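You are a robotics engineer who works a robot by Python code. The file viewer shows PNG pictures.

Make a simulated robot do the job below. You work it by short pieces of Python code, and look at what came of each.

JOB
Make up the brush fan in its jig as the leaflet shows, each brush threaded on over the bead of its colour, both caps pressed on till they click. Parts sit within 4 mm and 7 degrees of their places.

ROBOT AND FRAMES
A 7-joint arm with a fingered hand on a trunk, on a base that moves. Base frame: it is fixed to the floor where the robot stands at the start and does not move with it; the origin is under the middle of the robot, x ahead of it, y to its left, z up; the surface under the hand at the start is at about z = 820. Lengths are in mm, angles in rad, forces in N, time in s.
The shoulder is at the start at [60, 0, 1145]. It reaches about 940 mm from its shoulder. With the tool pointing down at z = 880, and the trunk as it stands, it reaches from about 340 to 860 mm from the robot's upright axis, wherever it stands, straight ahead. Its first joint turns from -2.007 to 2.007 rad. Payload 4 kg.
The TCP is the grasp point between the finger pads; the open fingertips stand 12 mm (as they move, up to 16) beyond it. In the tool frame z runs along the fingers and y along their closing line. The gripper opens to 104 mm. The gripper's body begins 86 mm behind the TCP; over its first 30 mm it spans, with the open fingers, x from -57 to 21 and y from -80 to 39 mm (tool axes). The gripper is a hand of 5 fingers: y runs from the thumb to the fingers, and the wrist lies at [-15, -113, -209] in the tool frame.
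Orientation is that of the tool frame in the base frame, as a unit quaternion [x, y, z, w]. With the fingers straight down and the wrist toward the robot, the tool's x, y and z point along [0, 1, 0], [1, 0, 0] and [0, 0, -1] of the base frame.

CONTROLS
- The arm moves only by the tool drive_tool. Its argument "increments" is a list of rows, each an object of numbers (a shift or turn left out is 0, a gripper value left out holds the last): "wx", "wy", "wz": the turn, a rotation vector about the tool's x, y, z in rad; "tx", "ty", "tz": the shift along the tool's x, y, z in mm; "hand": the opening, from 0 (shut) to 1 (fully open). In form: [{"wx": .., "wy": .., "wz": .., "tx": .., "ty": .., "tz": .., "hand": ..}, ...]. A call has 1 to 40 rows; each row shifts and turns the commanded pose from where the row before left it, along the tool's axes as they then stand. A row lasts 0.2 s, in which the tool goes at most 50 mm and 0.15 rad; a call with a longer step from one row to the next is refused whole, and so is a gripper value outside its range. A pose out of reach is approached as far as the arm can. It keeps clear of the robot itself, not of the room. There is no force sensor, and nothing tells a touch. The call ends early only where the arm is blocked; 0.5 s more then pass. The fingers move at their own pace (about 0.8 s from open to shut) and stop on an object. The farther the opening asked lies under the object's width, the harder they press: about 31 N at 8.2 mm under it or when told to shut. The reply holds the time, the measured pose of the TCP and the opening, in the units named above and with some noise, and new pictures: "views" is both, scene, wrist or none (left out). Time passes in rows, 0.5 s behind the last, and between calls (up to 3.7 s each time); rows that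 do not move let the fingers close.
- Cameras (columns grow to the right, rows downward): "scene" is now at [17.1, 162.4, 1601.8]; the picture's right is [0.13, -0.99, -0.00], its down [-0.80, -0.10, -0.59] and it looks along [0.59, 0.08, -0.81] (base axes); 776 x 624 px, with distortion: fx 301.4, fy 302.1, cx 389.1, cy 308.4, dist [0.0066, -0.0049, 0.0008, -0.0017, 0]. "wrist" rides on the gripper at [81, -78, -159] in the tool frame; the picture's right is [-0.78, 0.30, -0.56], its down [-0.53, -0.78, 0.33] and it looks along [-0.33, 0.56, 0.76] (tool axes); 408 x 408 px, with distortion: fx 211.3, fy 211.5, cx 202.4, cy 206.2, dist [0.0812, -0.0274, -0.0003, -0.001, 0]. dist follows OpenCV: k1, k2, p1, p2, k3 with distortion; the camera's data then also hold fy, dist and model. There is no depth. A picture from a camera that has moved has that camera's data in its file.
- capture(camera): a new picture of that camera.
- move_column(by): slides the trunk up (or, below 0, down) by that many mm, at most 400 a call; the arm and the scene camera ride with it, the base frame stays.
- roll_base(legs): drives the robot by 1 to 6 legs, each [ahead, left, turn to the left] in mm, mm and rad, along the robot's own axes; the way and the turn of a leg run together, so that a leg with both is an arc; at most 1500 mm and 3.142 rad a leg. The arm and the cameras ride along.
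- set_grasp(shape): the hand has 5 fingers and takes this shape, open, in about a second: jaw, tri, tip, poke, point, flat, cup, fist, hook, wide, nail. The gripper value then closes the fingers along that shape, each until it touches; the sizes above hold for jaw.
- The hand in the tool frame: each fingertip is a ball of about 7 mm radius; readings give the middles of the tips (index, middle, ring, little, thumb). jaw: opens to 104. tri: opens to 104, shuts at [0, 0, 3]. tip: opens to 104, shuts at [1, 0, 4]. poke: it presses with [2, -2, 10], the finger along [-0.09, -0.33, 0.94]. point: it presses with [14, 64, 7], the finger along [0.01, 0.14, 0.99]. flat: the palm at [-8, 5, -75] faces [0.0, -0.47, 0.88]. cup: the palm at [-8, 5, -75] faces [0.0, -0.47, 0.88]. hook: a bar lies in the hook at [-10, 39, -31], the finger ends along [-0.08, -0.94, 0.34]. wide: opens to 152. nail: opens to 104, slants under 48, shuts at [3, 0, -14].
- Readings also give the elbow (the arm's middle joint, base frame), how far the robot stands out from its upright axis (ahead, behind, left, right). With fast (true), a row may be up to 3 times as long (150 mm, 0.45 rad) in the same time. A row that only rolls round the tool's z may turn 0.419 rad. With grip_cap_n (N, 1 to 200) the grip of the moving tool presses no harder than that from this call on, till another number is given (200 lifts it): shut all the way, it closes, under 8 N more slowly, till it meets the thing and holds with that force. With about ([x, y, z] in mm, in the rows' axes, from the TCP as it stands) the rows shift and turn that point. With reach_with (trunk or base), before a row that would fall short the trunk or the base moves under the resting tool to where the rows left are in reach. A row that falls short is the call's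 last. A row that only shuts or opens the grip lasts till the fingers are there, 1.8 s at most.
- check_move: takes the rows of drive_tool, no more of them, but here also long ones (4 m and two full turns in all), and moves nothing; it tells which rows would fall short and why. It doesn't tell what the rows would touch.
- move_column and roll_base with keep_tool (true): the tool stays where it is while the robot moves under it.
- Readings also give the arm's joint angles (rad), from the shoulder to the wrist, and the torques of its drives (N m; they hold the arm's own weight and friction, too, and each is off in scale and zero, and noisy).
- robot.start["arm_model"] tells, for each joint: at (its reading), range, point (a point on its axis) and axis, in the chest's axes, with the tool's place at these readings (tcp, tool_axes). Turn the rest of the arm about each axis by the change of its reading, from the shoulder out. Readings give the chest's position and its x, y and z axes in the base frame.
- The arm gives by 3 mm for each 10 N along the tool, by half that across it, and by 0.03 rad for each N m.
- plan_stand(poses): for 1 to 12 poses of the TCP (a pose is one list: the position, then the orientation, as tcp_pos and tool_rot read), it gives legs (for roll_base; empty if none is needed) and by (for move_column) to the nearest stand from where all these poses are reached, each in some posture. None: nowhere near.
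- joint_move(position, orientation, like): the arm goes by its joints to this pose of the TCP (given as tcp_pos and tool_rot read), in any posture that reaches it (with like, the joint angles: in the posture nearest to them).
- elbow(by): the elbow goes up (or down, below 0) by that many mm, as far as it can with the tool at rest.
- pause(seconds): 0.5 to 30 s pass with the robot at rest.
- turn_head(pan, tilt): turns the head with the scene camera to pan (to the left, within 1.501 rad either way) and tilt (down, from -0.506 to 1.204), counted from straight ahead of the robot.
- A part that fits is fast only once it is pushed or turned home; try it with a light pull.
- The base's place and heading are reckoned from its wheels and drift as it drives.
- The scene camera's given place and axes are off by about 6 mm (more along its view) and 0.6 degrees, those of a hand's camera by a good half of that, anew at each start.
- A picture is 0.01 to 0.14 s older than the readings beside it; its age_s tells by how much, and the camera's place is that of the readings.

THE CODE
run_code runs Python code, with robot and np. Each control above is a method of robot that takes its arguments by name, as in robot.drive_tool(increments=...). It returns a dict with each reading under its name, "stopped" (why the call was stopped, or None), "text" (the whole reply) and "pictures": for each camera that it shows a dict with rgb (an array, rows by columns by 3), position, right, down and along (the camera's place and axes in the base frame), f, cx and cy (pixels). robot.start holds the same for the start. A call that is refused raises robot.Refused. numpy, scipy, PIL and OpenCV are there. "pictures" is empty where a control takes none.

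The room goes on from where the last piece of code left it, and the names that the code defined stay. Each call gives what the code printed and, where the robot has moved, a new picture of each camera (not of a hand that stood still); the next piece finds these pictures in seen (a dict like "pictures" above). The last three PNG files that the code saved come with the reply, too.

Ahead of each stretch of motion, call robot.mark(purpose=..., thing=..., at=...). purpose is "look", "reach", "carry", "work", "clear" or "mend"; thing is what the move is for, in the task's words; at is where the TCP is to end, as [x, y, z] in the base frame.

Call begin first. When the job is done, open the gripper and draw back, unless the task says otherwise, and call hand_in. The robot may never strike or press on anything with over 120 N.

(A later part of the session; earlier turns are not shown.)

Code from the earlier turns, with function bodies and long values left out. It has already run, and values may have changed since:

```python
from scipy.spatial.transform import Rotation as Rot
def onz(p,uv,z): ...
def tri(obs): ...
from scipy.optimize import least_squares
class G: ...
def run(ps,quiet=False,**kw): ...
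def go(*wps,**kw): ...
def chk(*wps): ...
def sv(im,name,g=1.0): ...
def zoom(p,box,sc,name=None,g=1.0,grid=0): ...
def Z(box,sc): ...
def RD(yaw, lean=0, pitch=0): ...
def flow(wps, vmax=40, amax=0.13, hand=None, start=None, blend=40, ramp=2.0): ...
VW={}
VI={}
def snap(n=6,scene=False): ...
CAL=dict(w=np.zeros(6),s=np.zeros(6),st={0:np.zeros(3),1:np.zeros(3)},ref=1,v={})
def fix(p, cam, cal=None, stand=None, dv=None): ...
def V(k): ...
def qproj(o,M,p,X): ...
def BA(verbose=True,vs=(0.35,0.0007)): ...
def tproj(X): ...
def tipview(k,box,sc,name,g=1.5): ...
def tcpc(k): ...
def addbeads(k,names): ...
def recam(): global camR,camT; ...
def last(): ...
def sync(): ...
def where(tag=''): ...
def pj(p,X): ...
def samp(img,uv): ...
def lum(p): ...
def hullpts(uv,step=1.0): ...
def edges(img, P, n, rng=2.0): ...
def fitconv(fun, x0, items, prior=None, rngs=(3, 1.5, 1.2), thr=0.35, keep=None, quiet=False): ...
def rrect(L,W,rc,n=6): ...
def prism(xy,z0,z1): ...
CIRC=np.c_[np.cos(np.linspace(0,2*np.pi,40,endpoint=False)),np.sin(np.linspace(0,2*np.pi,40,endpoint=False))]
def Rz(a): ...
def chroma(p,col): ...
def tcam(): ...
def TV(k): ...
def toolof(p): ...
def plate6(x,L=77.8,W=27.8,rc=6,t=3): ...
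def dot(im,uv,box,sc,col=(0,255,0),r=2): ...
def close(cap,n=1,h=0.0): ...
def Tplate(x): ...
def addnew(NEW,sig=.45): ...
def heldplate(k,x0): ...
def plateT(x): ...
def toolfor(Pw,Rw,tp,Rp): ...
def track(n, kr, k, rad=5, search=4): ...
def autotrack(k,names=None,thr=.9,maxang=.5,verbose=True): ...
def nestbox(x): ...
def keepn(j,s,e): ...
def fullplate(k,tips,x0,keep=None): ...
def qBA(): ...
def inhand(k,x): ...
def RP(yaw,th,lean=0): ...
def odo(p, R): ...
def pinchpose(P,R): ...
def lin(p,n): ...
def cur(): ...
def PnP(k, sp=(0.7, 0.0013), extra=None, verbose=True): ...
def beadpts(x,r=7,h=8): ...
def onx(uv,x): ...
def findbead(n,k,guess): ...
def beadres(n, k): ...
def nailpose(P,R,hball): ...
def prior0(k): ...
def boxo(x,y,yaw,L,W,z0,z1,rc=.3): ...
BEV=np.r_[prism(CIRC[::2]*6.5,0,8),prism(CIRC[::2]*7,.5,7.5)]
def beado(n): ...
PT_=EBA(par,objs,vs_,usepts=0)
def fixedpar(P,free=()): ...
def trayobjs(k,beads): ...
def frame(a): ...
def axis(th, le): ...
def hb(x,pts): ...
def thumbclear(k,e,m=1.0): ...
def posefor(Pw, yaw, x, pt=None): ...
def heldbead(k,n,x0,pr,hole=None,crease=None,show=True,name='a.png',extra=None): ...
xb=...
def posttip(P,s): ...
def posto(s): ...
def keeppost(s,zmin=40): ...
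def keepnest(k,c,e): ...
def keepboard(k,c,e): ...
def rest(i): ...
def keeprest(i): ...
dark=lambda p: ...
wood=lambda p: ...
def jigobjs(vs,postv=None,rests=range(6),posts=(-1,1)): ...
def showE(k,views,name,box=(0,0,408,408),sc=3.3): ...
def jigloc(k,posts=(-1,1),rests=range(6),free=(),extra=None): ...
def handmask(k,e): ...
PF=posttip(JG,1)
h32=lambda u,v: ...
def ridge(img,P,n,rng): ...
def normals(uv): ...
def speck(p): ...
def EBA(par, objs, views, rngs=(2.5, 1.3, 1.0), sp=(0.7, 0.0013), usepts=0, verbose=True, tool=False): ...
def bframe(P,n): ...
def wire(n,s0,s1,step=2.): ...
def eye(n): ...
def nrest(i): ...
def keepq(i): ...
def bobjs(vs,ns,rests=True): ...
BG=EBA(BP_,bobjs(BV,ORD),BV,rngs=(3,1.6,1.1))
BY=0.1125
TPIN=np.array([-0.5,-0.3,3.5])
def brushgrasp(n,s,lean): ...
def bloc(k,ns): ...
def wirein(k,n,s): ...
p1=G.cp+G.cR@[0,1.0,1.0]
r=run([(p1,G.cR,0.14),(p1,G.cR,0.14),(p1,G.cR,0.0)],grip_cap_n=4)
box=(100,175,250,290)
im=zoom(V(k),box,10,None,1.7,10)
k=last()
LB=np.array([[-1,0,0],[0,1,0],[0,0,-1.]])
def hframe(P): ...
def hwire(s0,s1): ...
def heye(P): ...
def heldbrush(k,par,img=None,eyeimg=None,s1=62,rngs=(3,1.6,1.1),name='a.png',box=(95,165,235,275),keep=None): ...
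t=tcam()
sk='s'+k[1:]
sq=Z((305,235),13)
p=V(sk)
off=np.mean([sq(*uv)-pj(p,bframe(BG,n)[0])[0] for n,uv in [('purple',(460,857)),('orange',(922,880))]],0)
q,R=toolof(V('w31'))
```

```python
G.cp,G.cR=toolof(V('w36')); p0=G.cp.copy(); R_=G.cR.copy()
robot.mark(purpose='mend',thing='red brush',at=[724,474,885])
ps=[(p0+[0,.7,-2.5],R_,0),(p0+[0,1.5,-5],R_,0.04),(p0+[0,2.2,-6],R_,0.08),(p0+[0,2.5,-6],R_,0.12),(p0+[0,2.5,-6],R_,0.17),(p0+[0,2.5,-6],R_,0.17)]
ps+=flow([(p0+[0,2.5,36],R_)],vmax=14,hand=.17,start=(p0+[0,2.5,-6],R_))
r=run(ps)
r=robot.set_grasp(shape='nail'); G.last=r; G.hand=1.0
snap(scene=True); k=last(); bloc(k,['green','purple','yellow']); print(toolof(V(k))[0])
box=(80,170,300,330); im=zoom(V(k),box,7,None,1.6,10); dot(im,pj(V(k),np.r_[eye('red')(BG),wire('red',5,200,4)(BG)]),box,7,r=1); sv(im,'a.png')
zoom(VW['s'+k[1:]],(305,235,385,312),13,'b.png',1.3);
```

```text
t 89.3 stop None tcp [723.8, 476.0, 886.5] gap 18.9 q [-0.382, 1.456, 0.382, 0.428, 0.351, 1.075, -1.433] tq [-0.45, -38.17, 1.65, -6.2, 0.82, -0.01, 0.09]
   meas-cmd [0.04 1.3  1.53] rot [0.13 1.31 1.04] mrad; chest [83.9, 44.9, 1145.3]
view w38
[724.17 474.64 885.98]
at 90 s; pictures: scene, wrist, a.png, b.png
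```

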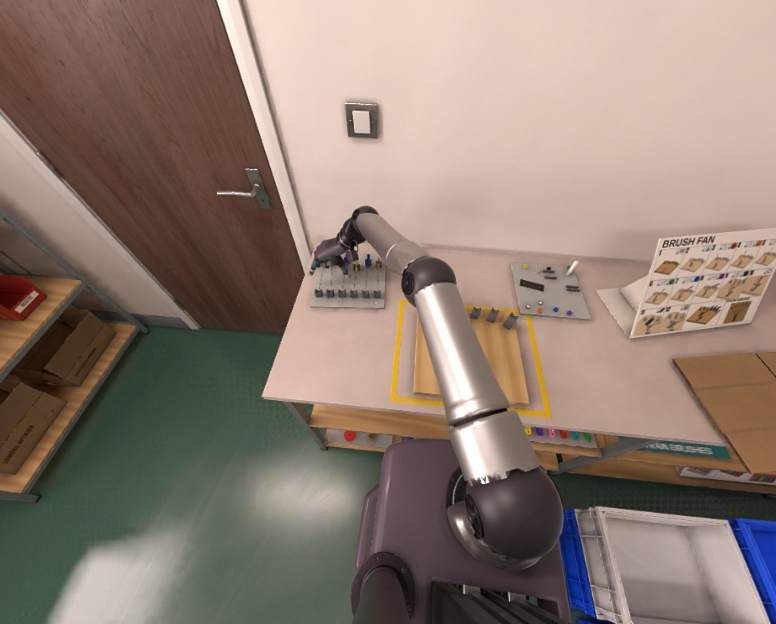

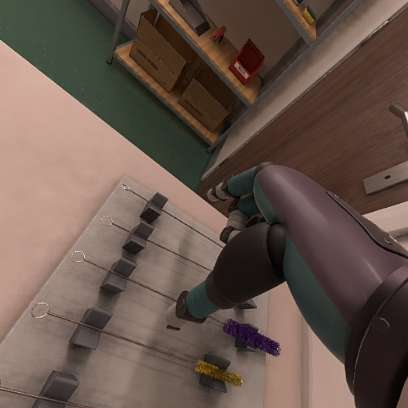

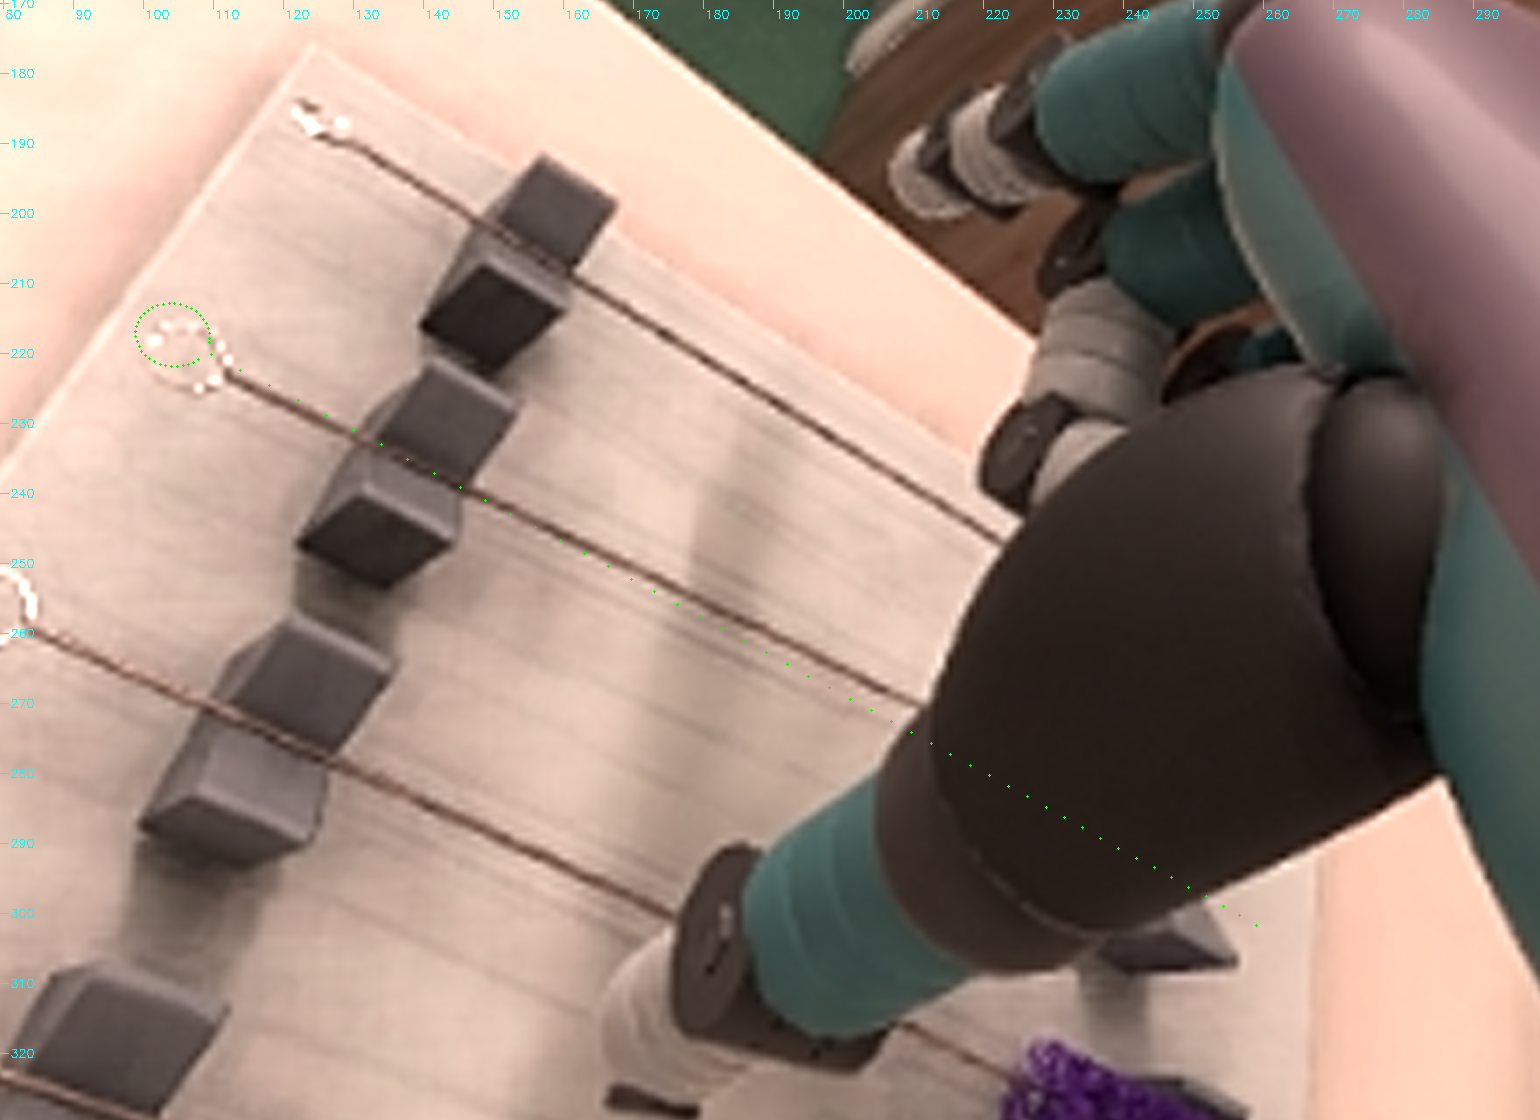

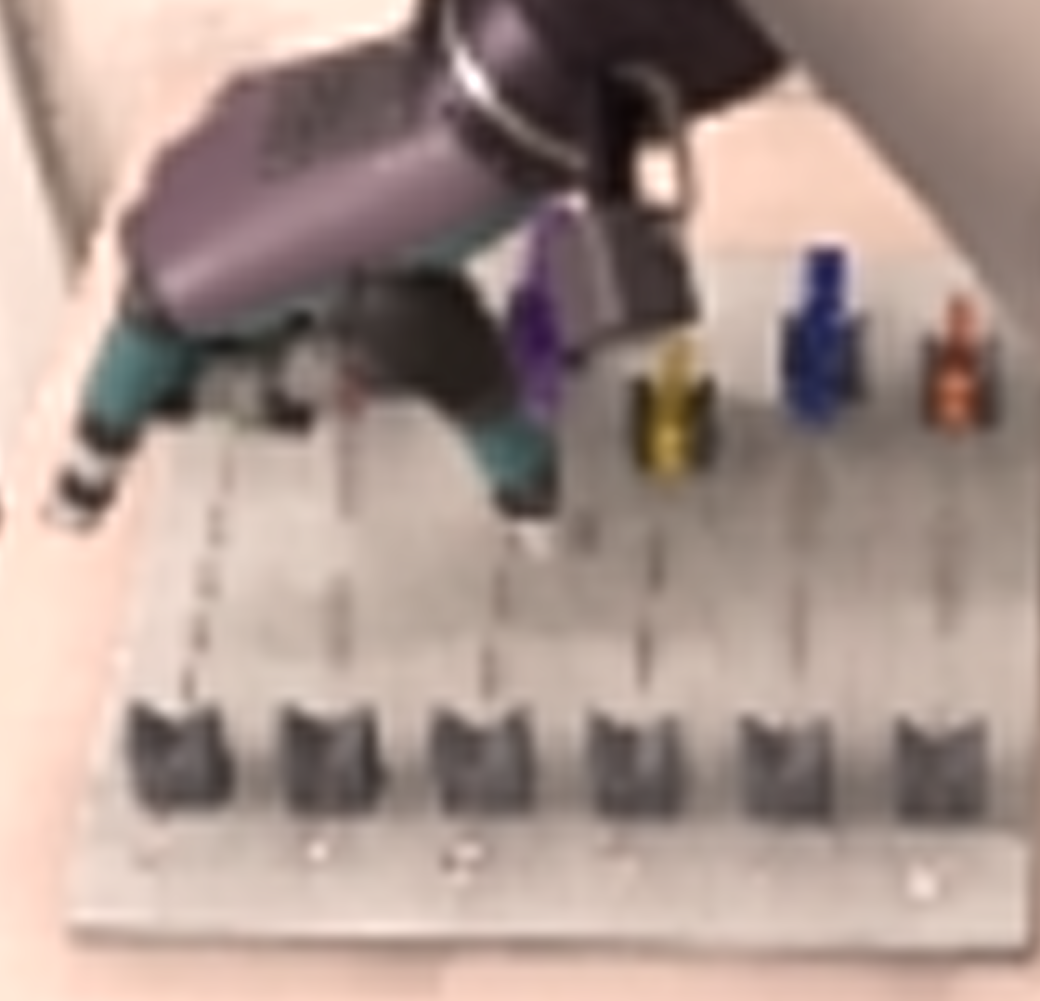

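```python
sk='s'+k[1:]
# tie the scene view to the tray by the near rests and the undisturbed wires
o_=[(nrest(i),dark,[sk],keepq(i)) for i in range(6)]+[(wire(n,52,135,4),dark,[sk],None,'ridge',.3) for n in ['blue','orange']]+[(wire(n,52,100,4),dark,[sk],None,'ridge',.3) for n in ['green','purple','yellow']]
EBA(fixedpar(BG),o_,[sk],sp=(2,.002),rngs=(1.5,1))
par=fixedpar(BG); par.update(redx=(648,3),redy=(462.5,3),redz=(848,3),reda=(.18,.1),redp=(-.07,.1),redr=(0,.4))
Vp=bframe(BG,'red')[0]+Rz(BY)@[41,0,0]
dvk,dvs=CAL['v'][k].copy(),CAL['v'][sk].copy()
def fitfree(n,par,items,cons=None,rngs=(4,2,1.1)):
    # fit one brush against fixed cameras; items: (view, fun, image fun, sigma)
    names=[q for q in par if par[q][1]>1e-3]; fx={q:v[0] for q,v in par.items()}; x0=np.array([par[q][0] for q in names]); sg=np.array([par[q][1] for q in names]); x=x0.copy(); IM=[it[2](VW[it[0]]) for it in items]; C_=[V(it[0]) for it in items]
    for rg in rngs:
        P={**fx,**dict(zip(names,x))}; E=[]
        for it,im,c in zip(items,IM,C_):
            Q=pj(c,it[1](P)); nn=normals(Q); e,g=ridge(im,Q,nn,rg if it[0][0]=='w' else min(rg,1.5)); ok=g>max(.3*np.percentile(g,85),1e-6)
            if it[0][0]=='w': ok&=handmask(it[0],e)
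            E.append((e[ok],nn[ok],np.where(ok)[0]))
        def f(x):
            P={**fx,**dict(zip(names,x))}
            return np.concatenate([((e-pj(c,it[1](P)[idx]))*nn).sum(1)/(it[3]*max(1,np.sqrt(len(e)/12))) for (e,nn,idx),it,c in zip(E,items,C_) if len(e)]+[(x-x0)/sg]+([cons(P)] if cons else []))
        r=least_squares(f,x,loss='soft_l1',x_scale=sg); x=r.x
    P={**fx,**dict(zip(names,x))}; print({q:round(P[q],3) for q in names},np.sqrt(np.diag(np.linalg.inv(r.jac.T@r.jac)))); return P
def inrest(n,Vp):
    def c(P): o,R=bframe(P,n); d=R.T@(Vp-o); return d[1:]/.4
    return c
BR=fitfree('red',par,[(k,wire('red',8,22),dark,.2),(k,wire('red',50,118),dark,.2),(k,eye('red'),speck,.35),(sk,wire('red',55,140,4),dark,.3)],inrest('red',Vp))
o,R=bframe(BR,'red'); print(o,o+R[:,0]*75,o+R[:,0]*160,o+R[:,0]*198,np.degrees([BR['reda'],BR['redp'],BR['redr']]))
im=zoom(V(sk),(305,235,385,312),13,None,1.3); dot(im,pj(V(sk),wire('red',0,200,10)(BR)),(305,235),13); sv(im,'b.png')
im=zoom(V(k),box,7,None,1.6,10); dot(im,pj(V(k),np.r_[eye('red')(BR),wire('red',5,200,4)(BR)]),box,7,r=1); sv(im,'a.png')
```

```text
{}
s38 dv [-0.37  1.05  0.15  0.94  0.36 -1.58] 
{'redx': np.float64(649.985), 'redy': np.float64(460.296), 'redz': np.float64(849.674), 'reda': np.float64(0.212), 'redp': np.float64(-0.105), 'redr': np.float64(-0.046)} [0.15 0.42 0.95 0.01 0.02 0.08]
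[649.99 460.3  849.67] [722.9  476.   841.83] [805.54 493.79 832.94] [842.49 501.74 828.96] [12.15 -6.   -2.63]
at 90 s; pictures: b.png, a.png
```

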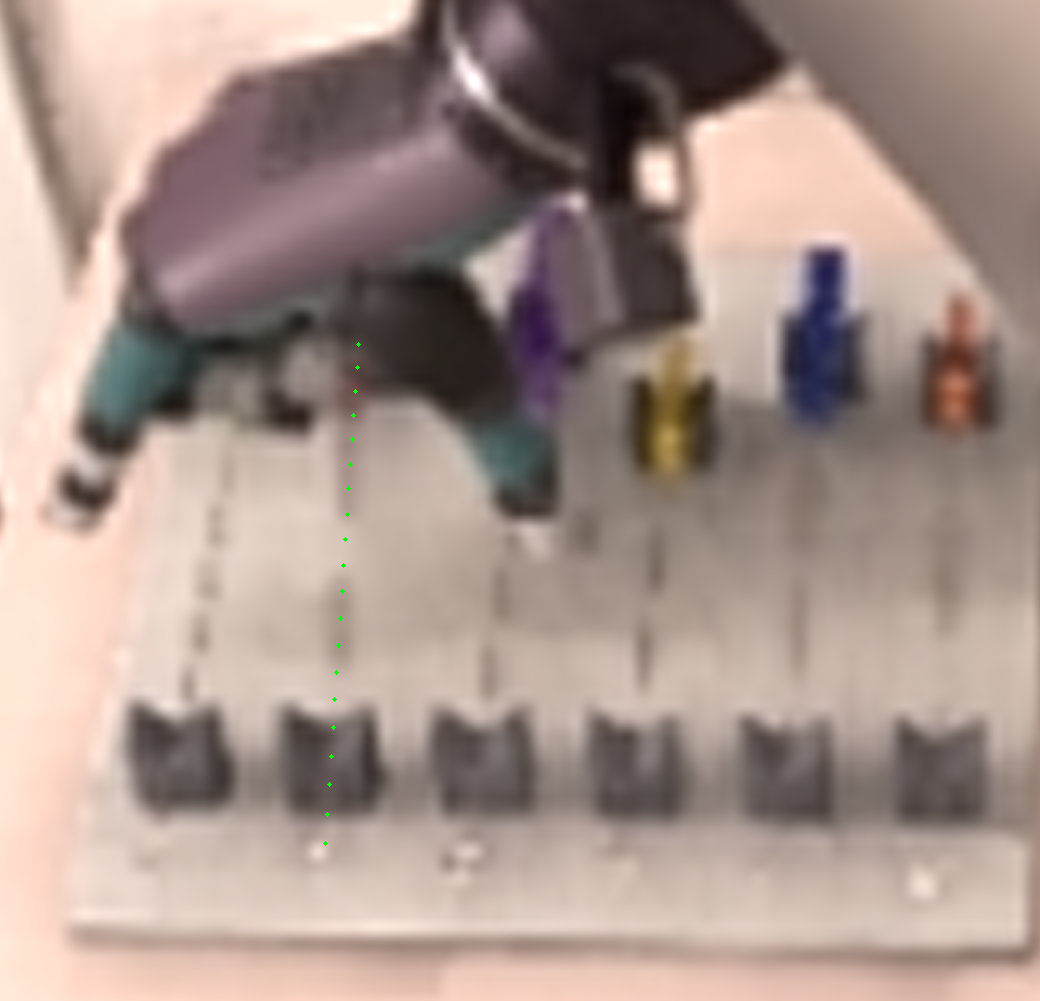

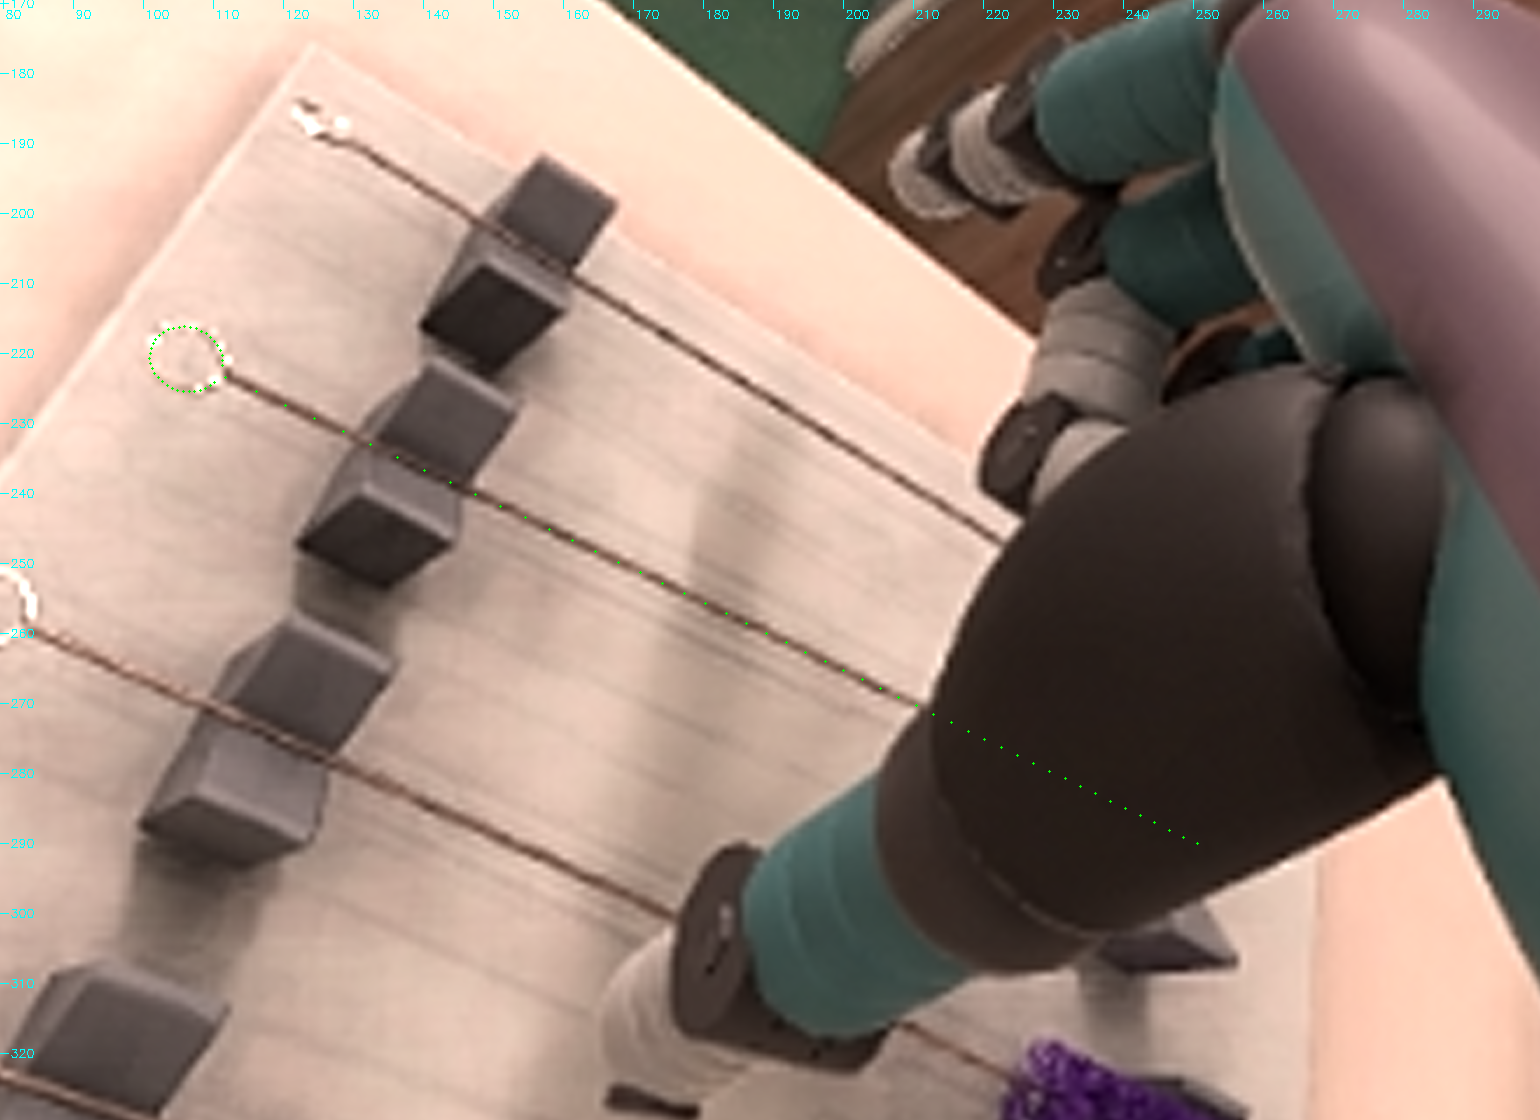

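```python
zoom(VW['w38'],(0,0,408,408),3,'a.png',1.4,20)
zoom(VW['s38'],(0,0,776,624),2,'b.png',1.2,50)
print(G.last['text'])
print(G.cp,G.cR,G.hand)
print(LB, TPIN)
print([ (k,VI[k]['r']['finger_gap'],np.round(VI[k]['r']['fingertips'],1).tolist()) for k in VI if k[0]=='w' and VI[k]['r'] is not None and int(k[1:].rstrip('abcdefg') or 0)>=24])
```

```text
clock: 90.2
tcp_pos: [724.0, 476.0, 886.7]
tool_rot: [-0.056, 0.998, 0.037, -0.003]
finger_gap: 99.2
shape: nail
fingertips: [[2.1, 58.1, 3.7], [-9.4, -3.5, -44.9], [-25.2, -7.0, -55.9], [-36.2, -7.8, -61.5], [0.7, -58.9, 1.9]]
joint angles: [-0.382, 1.456, 0.382, 0.428, 0.351, 1.075, -1.433]
joint torques: [0.03, -37.57, 1.71, -6.03, 0.82, -0.08, 0.03]
elbow: [465.0, 173.6, 1186.4]
trunk travel left (down, up): [-726.0, 264.0]
robot x, y, heading: [86.2, 44.0, -0.001]
stands out: [723.0, 276.0, 499.0, 276.0]
chest position: [83.9, 44.9, 1145.3]
chest axes: [[1.0, 0.002, -0.0023], [-0.002, 1.0, -0.0018], [0.0023, 0.0018, 1.0]]
head pan, tilt: [0.131, 0.937]
[723.76 474.7  884.97] [[-0.99 -0.11 -0.01]
 [-0.11  0.99  0.07]
 [ 0.    0.07 -1.  ]] 1.0
[[-1.  0.  0.]
 [ 0.  1.  0.]
 [ 0.  0. -1.]] [-0.5 -0.3  3.5]
[('w24', 24.5, [[2.9, 19.8, -12.8], [-8.5, -3.9, -47.1], [-25.5, -6.8, -54.9], [-36.2, -7.8, -61.7], [2.3, -21.4, -14.8]]), ('w25', 24.5, [[2.9, 19.8, -12.8], [-8.5, -3.9, -47.1], [-25.5, -6.8, -54.9], [-36.2, -7.8, -61.7], [2.3, -21.4, -14.8]]), ('w26', 24.7, [[1.9, 19.2, -14.6], [-8.5, -3.9, -47.1], [-25.5, -6.8, -54.9], [-36.2, -7.8, -61.7], [2.3, -21.4, -14.8]]), ('w27', 11.3, [[2.7, 10.5, -13.8], [-8.5, -3.9, -47.1], [-25.5, -6.8, -54.9], [-36.2, -7.8, -61.7], [1.5, -14.3, -14.8]]), ('w28', 9.0, [[4.4, 10.8, -13.5], [-7.2, -3.2, -53.4], [-24.9, -5.9, -61.4], [-35.4, -6.4, -66.4], [3.3, -14.4, -15.0]]), ('w29',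 7.2, [[4.1, 8.7, -13.3], [-7.2, -3.2, -53.4], [-25.5, -5.1, -62.5], [-35.4, -6.4, -66.4], [3.0, -14.0, -14.1]]), ('w30', 7.2, [[4.1, 8.7, -13.3], [-7.2, -3.2, -53.4], [-25.5, -5.1, -62.5], [-35.4, -6.4, -66.4], [3.0, -14.0, -14.1]]), ('w31', 7.2, [[4.1, 8.7, -13.3], [-7.2, -3.2, -53.4], [-25.5, -5.1, -62.5], [-35.4, -6.4, -66.4], [3.0, -14.0, -14.1]]), ('w32', 22.6, [[3.4, 18.6, -13.9], [-7.8, -4.4, -48.2], [-24.9, -7.0, -55.0], [-35.9, -8.1, -62.6], [3.3, -20.0, -14.9]]), ('w33', 18.1, [[7.8, 14.8, 4.2], [-8.9, 14.8, 2.9], [-23.7, -6.9, -55.5], [-37.6, -8.6, -61.2], [-0.6, -15.8, 3.4]]), ('w34', 18.2, [[7.8, 14.8, 4.2], [-8.9, 14.8, 2.9], [-23.7, -6.9, -55.5], [-37.6, -8.6, -61.2], [-0.6, -15.8, 3.4]]), ('w35', 12.8, [[7.3, 14.4, 4.6], [-9.1, 14.6, 4.8], [-24.9, -7.6, -55.3], [-37.3, -8.0, -62.2], [0.0, -14.9, 3.3]]), ('w36', 0.0, [[8.6, 3.5, 4.3], [-8.0, 3.0, 3.9], [-25.4, -6.6, -58.9], [-35.7, -8.3, -64.7], [0.3, -6.1, 2.9]]), ('w37', 0.0, [[8.6, 3.5, 4.3], [-8.0, 3.0, 3.9], [-25.4, -6.6, -58.9], [-35.7, -8.3, -64.7], [0.3, -6.1, 2.9]]), ('w38', 99.2, [[2.1, 58.1, 3.7], [-9.4, -3.5, -44.9], [-25.2, -7.0, -55.9], [-36.2, -7.8, -61.5], [0.7, -58.9, 1.9]])]
at 90 s; pictures: a.png, b.png
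```

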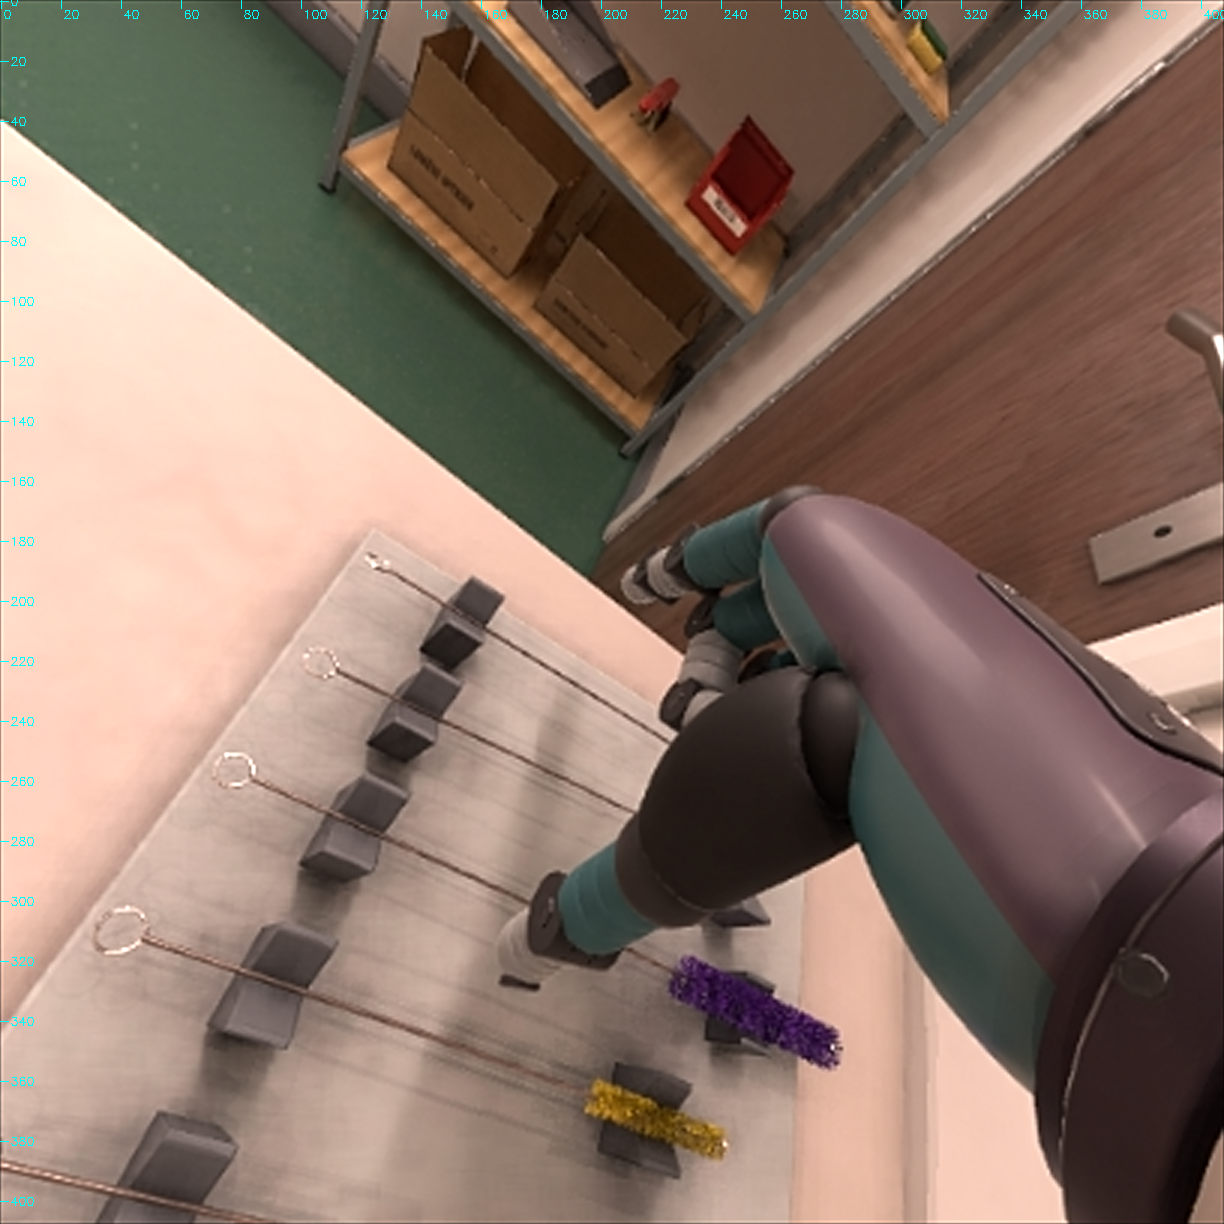

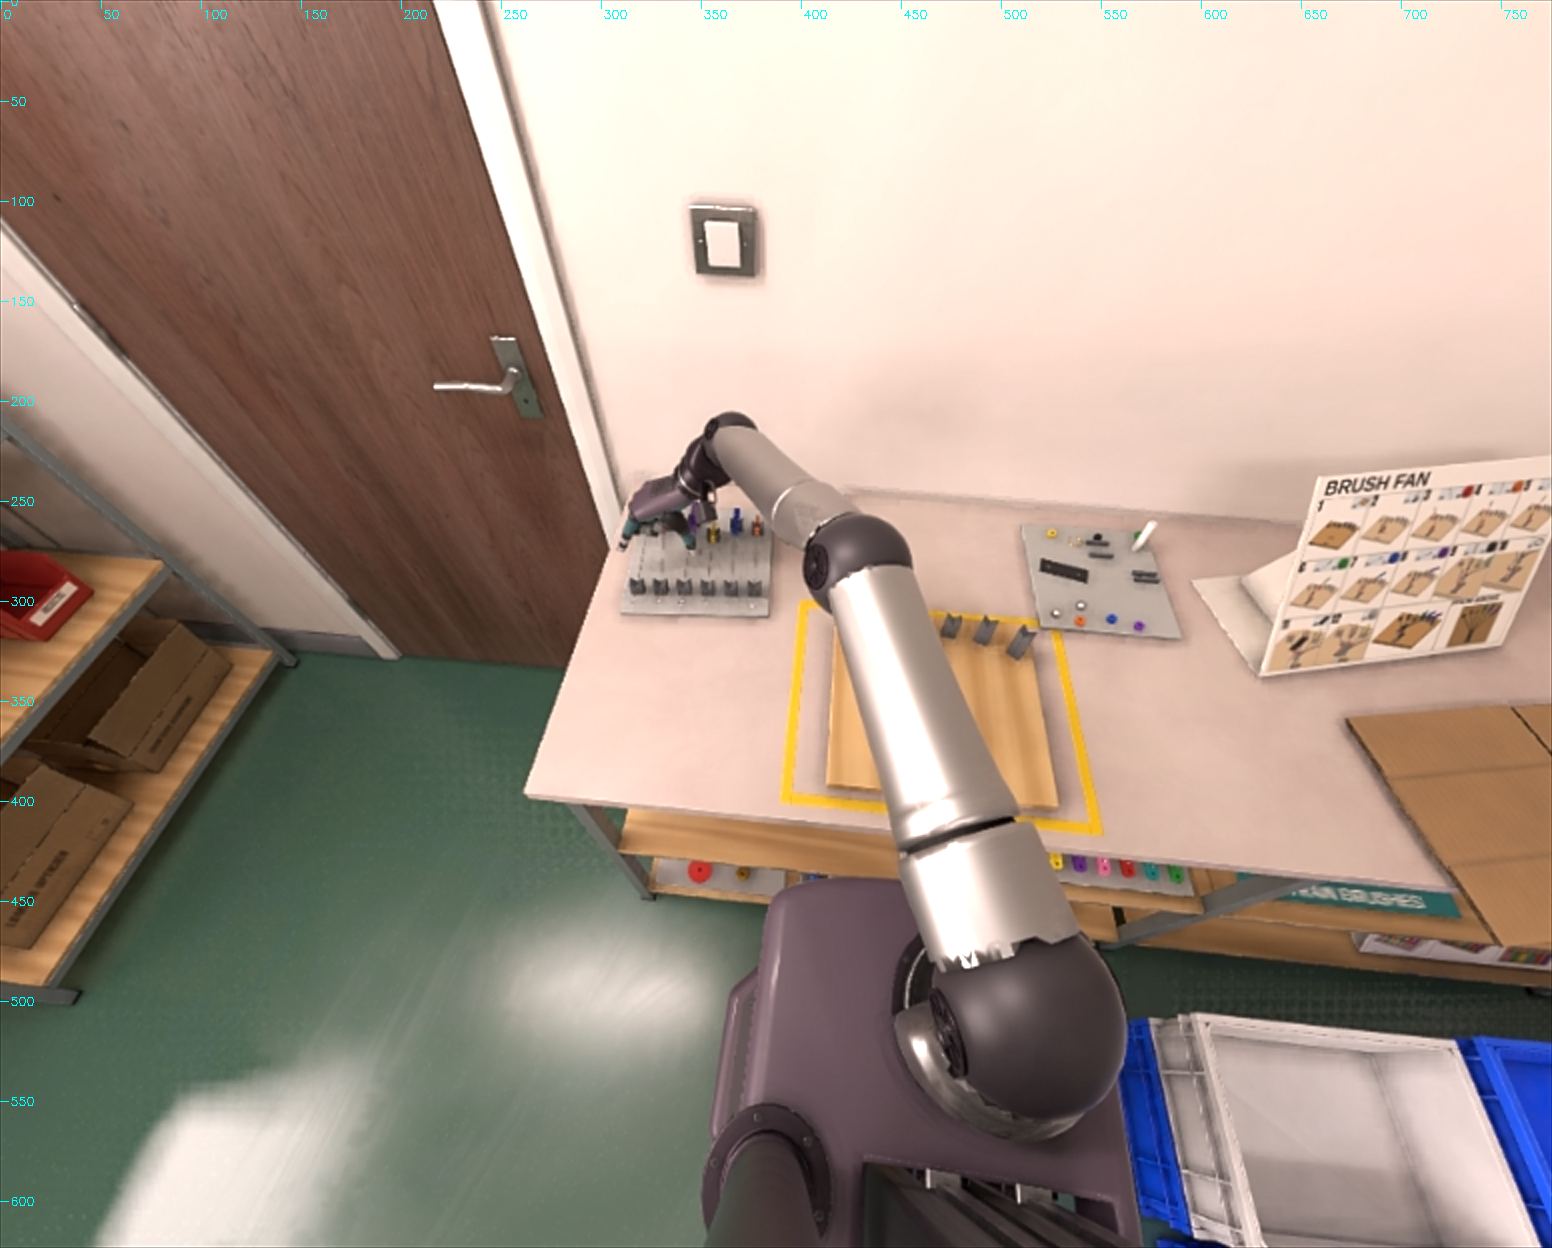

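```python
box=(165,180,235,260)
a=[zoom(VW[k],box,11,None,1.8,10) for k in ['w24','w32']]
sv(np.hstack(a),'a.png')
zoom(VW['w38'],(155,290,215,340),18,'b.png',1.8,10)
cur()
o,Rb_=bframe(BR,'red')
for s,yaw,lean in [(75,9,6),(75,12,6),(85,12,6),(70,12,6)]:
    Rg=RD(np.pi/2+np.radians(yaw),np.radians(lean)); P=o+Rb_[:,0]*s; q=P-Rg@[2.6,-.8,-9.3]
    print(s,P,q); chk((q,Rg))
```

```text
75 [722.9  476.   841.83] [725.19 478.15 832.66]
every row is in reach
fingertips at the last pose, as now bent (base frame): [[714.0, 536.0, 836.0], [735.0, 472.0, 877.0], [751.0, 470.0, 888.0], [762.0, 470.0, 894.0], [734.0, 421.0, 825.0]]
75 [722.9  476.   841.83] [725.08 478.27 832.66]
would fall short: row 1 (row 1: joint 4 at its end (1 is at the shoulder); short by 9.0 mm and 0.017 rad; the last pose is in reach with the trunk moved by -50.0 mm; with reach_with the robot looks for a place from which the rows are in reach)
fingertips at the last pose, as now bent (base frame): [[710.0, 535.0, 836.0], [735.0, 473.0, 877.0], [751.0, 472.0, 888.0], [762.0, 473.0, 894.0], [737.0, 422.0, 825.0]]
85 [732.63 478.09 840.78] [734.8  480.36 831.62]
would fall short: row 1 (row 1: joint 4 at its end (1 is at the shoulder); short by 24.0 mm and 0.052 rad; no clear posture reaches the last pose from here; it does with the base 100.0 mm ahead and 0.0 to the left; it does with the tool turned by [0.105, -0.506, -0.052] rad about the base axes; with reach_with the robot looks for a place from which the rows are in reach)
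fingertips at the last pose, as now bent (base frame): [[720.0, 538.0, 835.0], [745.0, 475.0, 876.0], [761.0, 474.0, 887.0], [772.0, 475.0, 893.0], [747.0, 424.0, 824.0]]
70 [718.04 474.95 842.35] [720.22 477.22 833.19]
every row is in reach
fingertips at the last pose, as now bent (base frame): [[706.0, 534.0, 836.0], [730.0, 471.0, 878.0], [747.0, 471.0, 889.0], [758.0, 471.0, 894.0], [732.0, 421.0, 825.0]]
at 90 s; pictures: scene, wrist, a.png, b.png
```

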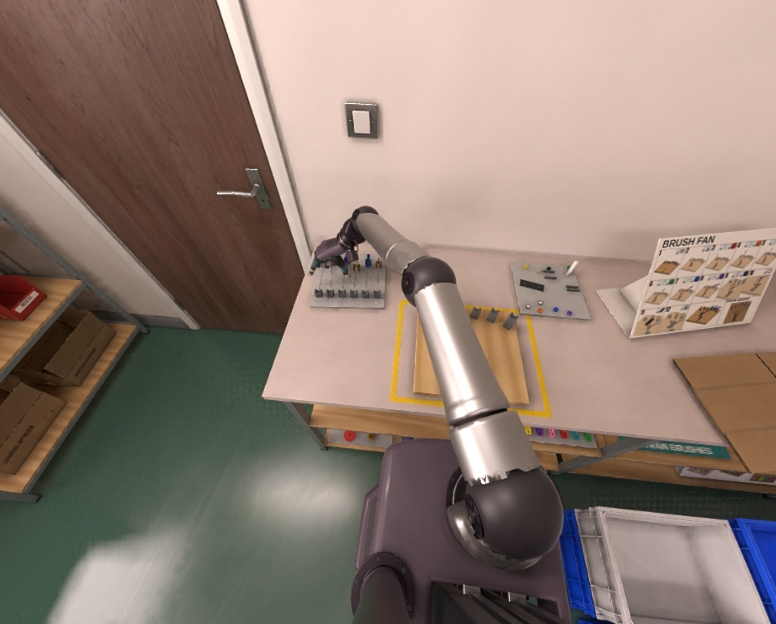

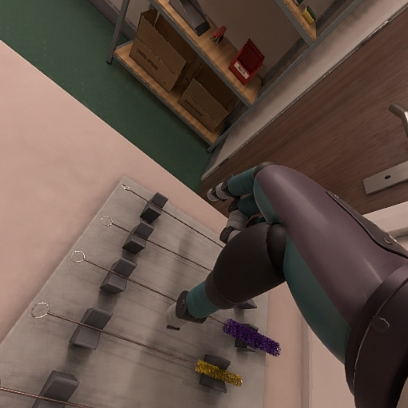

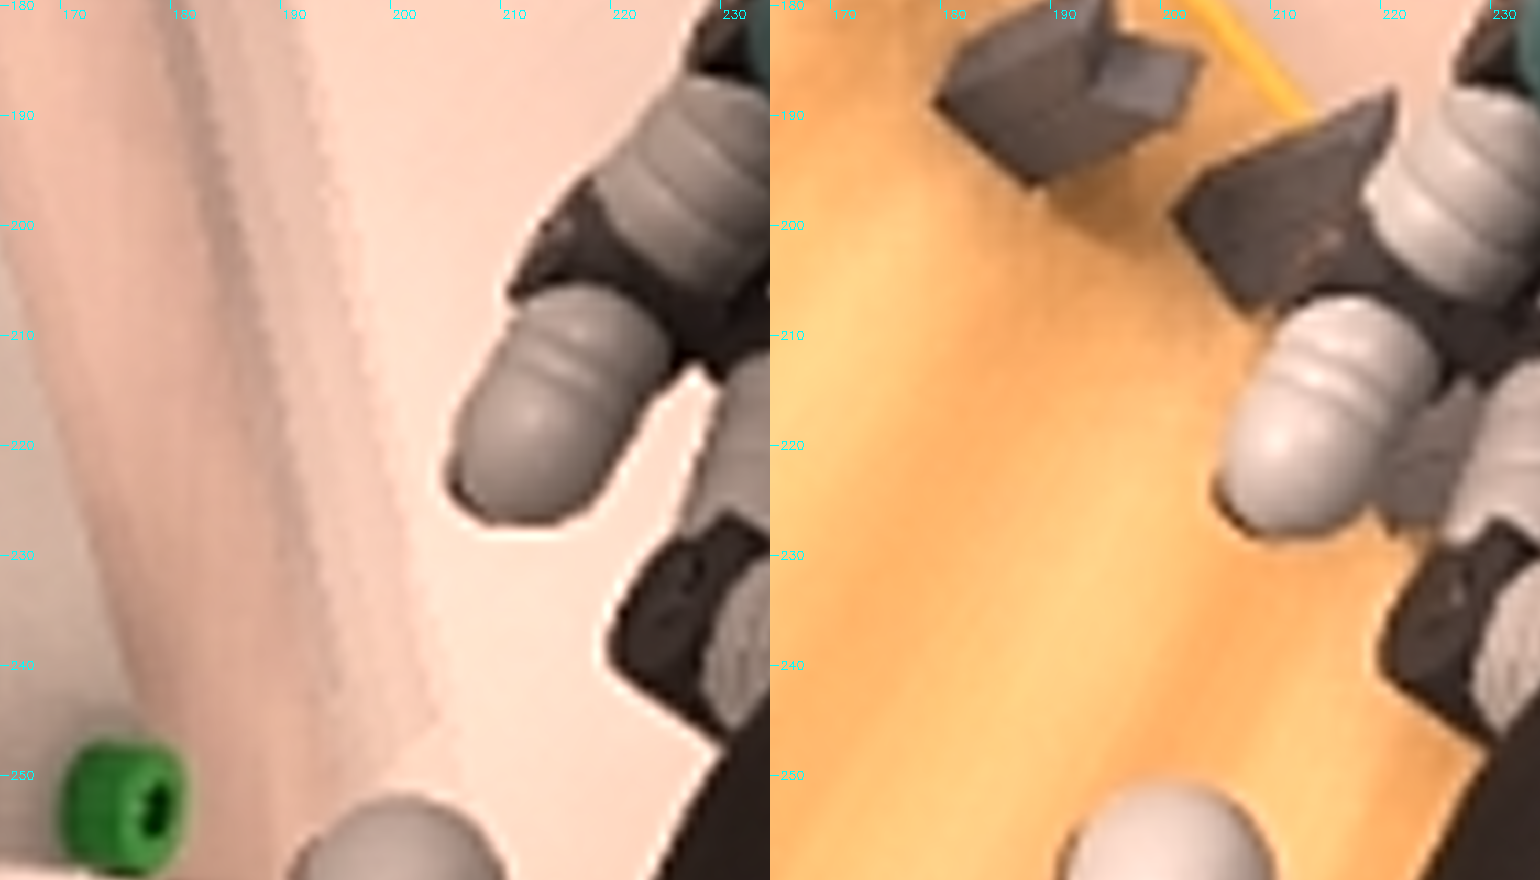

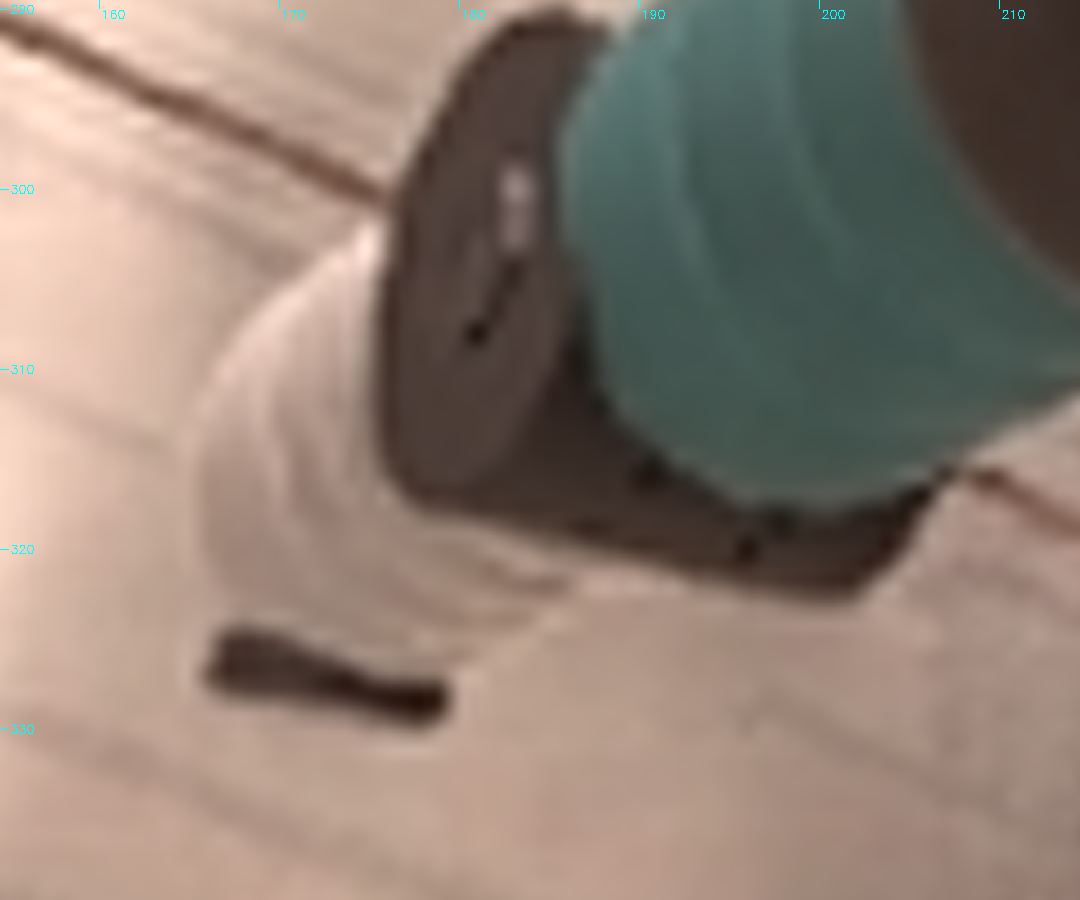

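```python
o,Rb_=bframe(BR,'red'); WN=np.array([2.6,0.,-9.5])
Rg=RD(np.pi/2+np.radians(9.5),np.radians(6)); Pw=o+Rb_[:,0]*73; qg=Pw-Rg@WN
robot.mark(purpose='reach',thing='red brush',at=[float(v) for v in qg])
run(flow([(qg+[0,0,16],Rg,0.12)],vmax=9))
snap(); k=last(); print(G.last['fingertips'])
zoom(VW[k],(60,130,280,350),6,'a.png',1.5,20)
```

```text
t 92.3 stop None tcp [722.8, 477.8, 850.1] gap 15.2 q [-0.407, 1.595, 0.405, 0.253, 0.358, 1.147, -1.499] tq [-0.01, -38.4, 1.41, -5.65, 0.87, -0.09, 0.01]
   meas-cmd [-0.56  0.81  1.51] rot [-6.04 -3.21  0.53] mrad; chest [83.9, 44.9, 1145.3]
view w39
[[2.2, 13.0, -14.2], [-8.5, -4.0, -47.6], [-25.5, -6.6, -55.7], [-37.1, -8.5, -60.9], [1.6, -16.0, -15.3]]
at 92 s; pictures: scene, wrist, a.png
```

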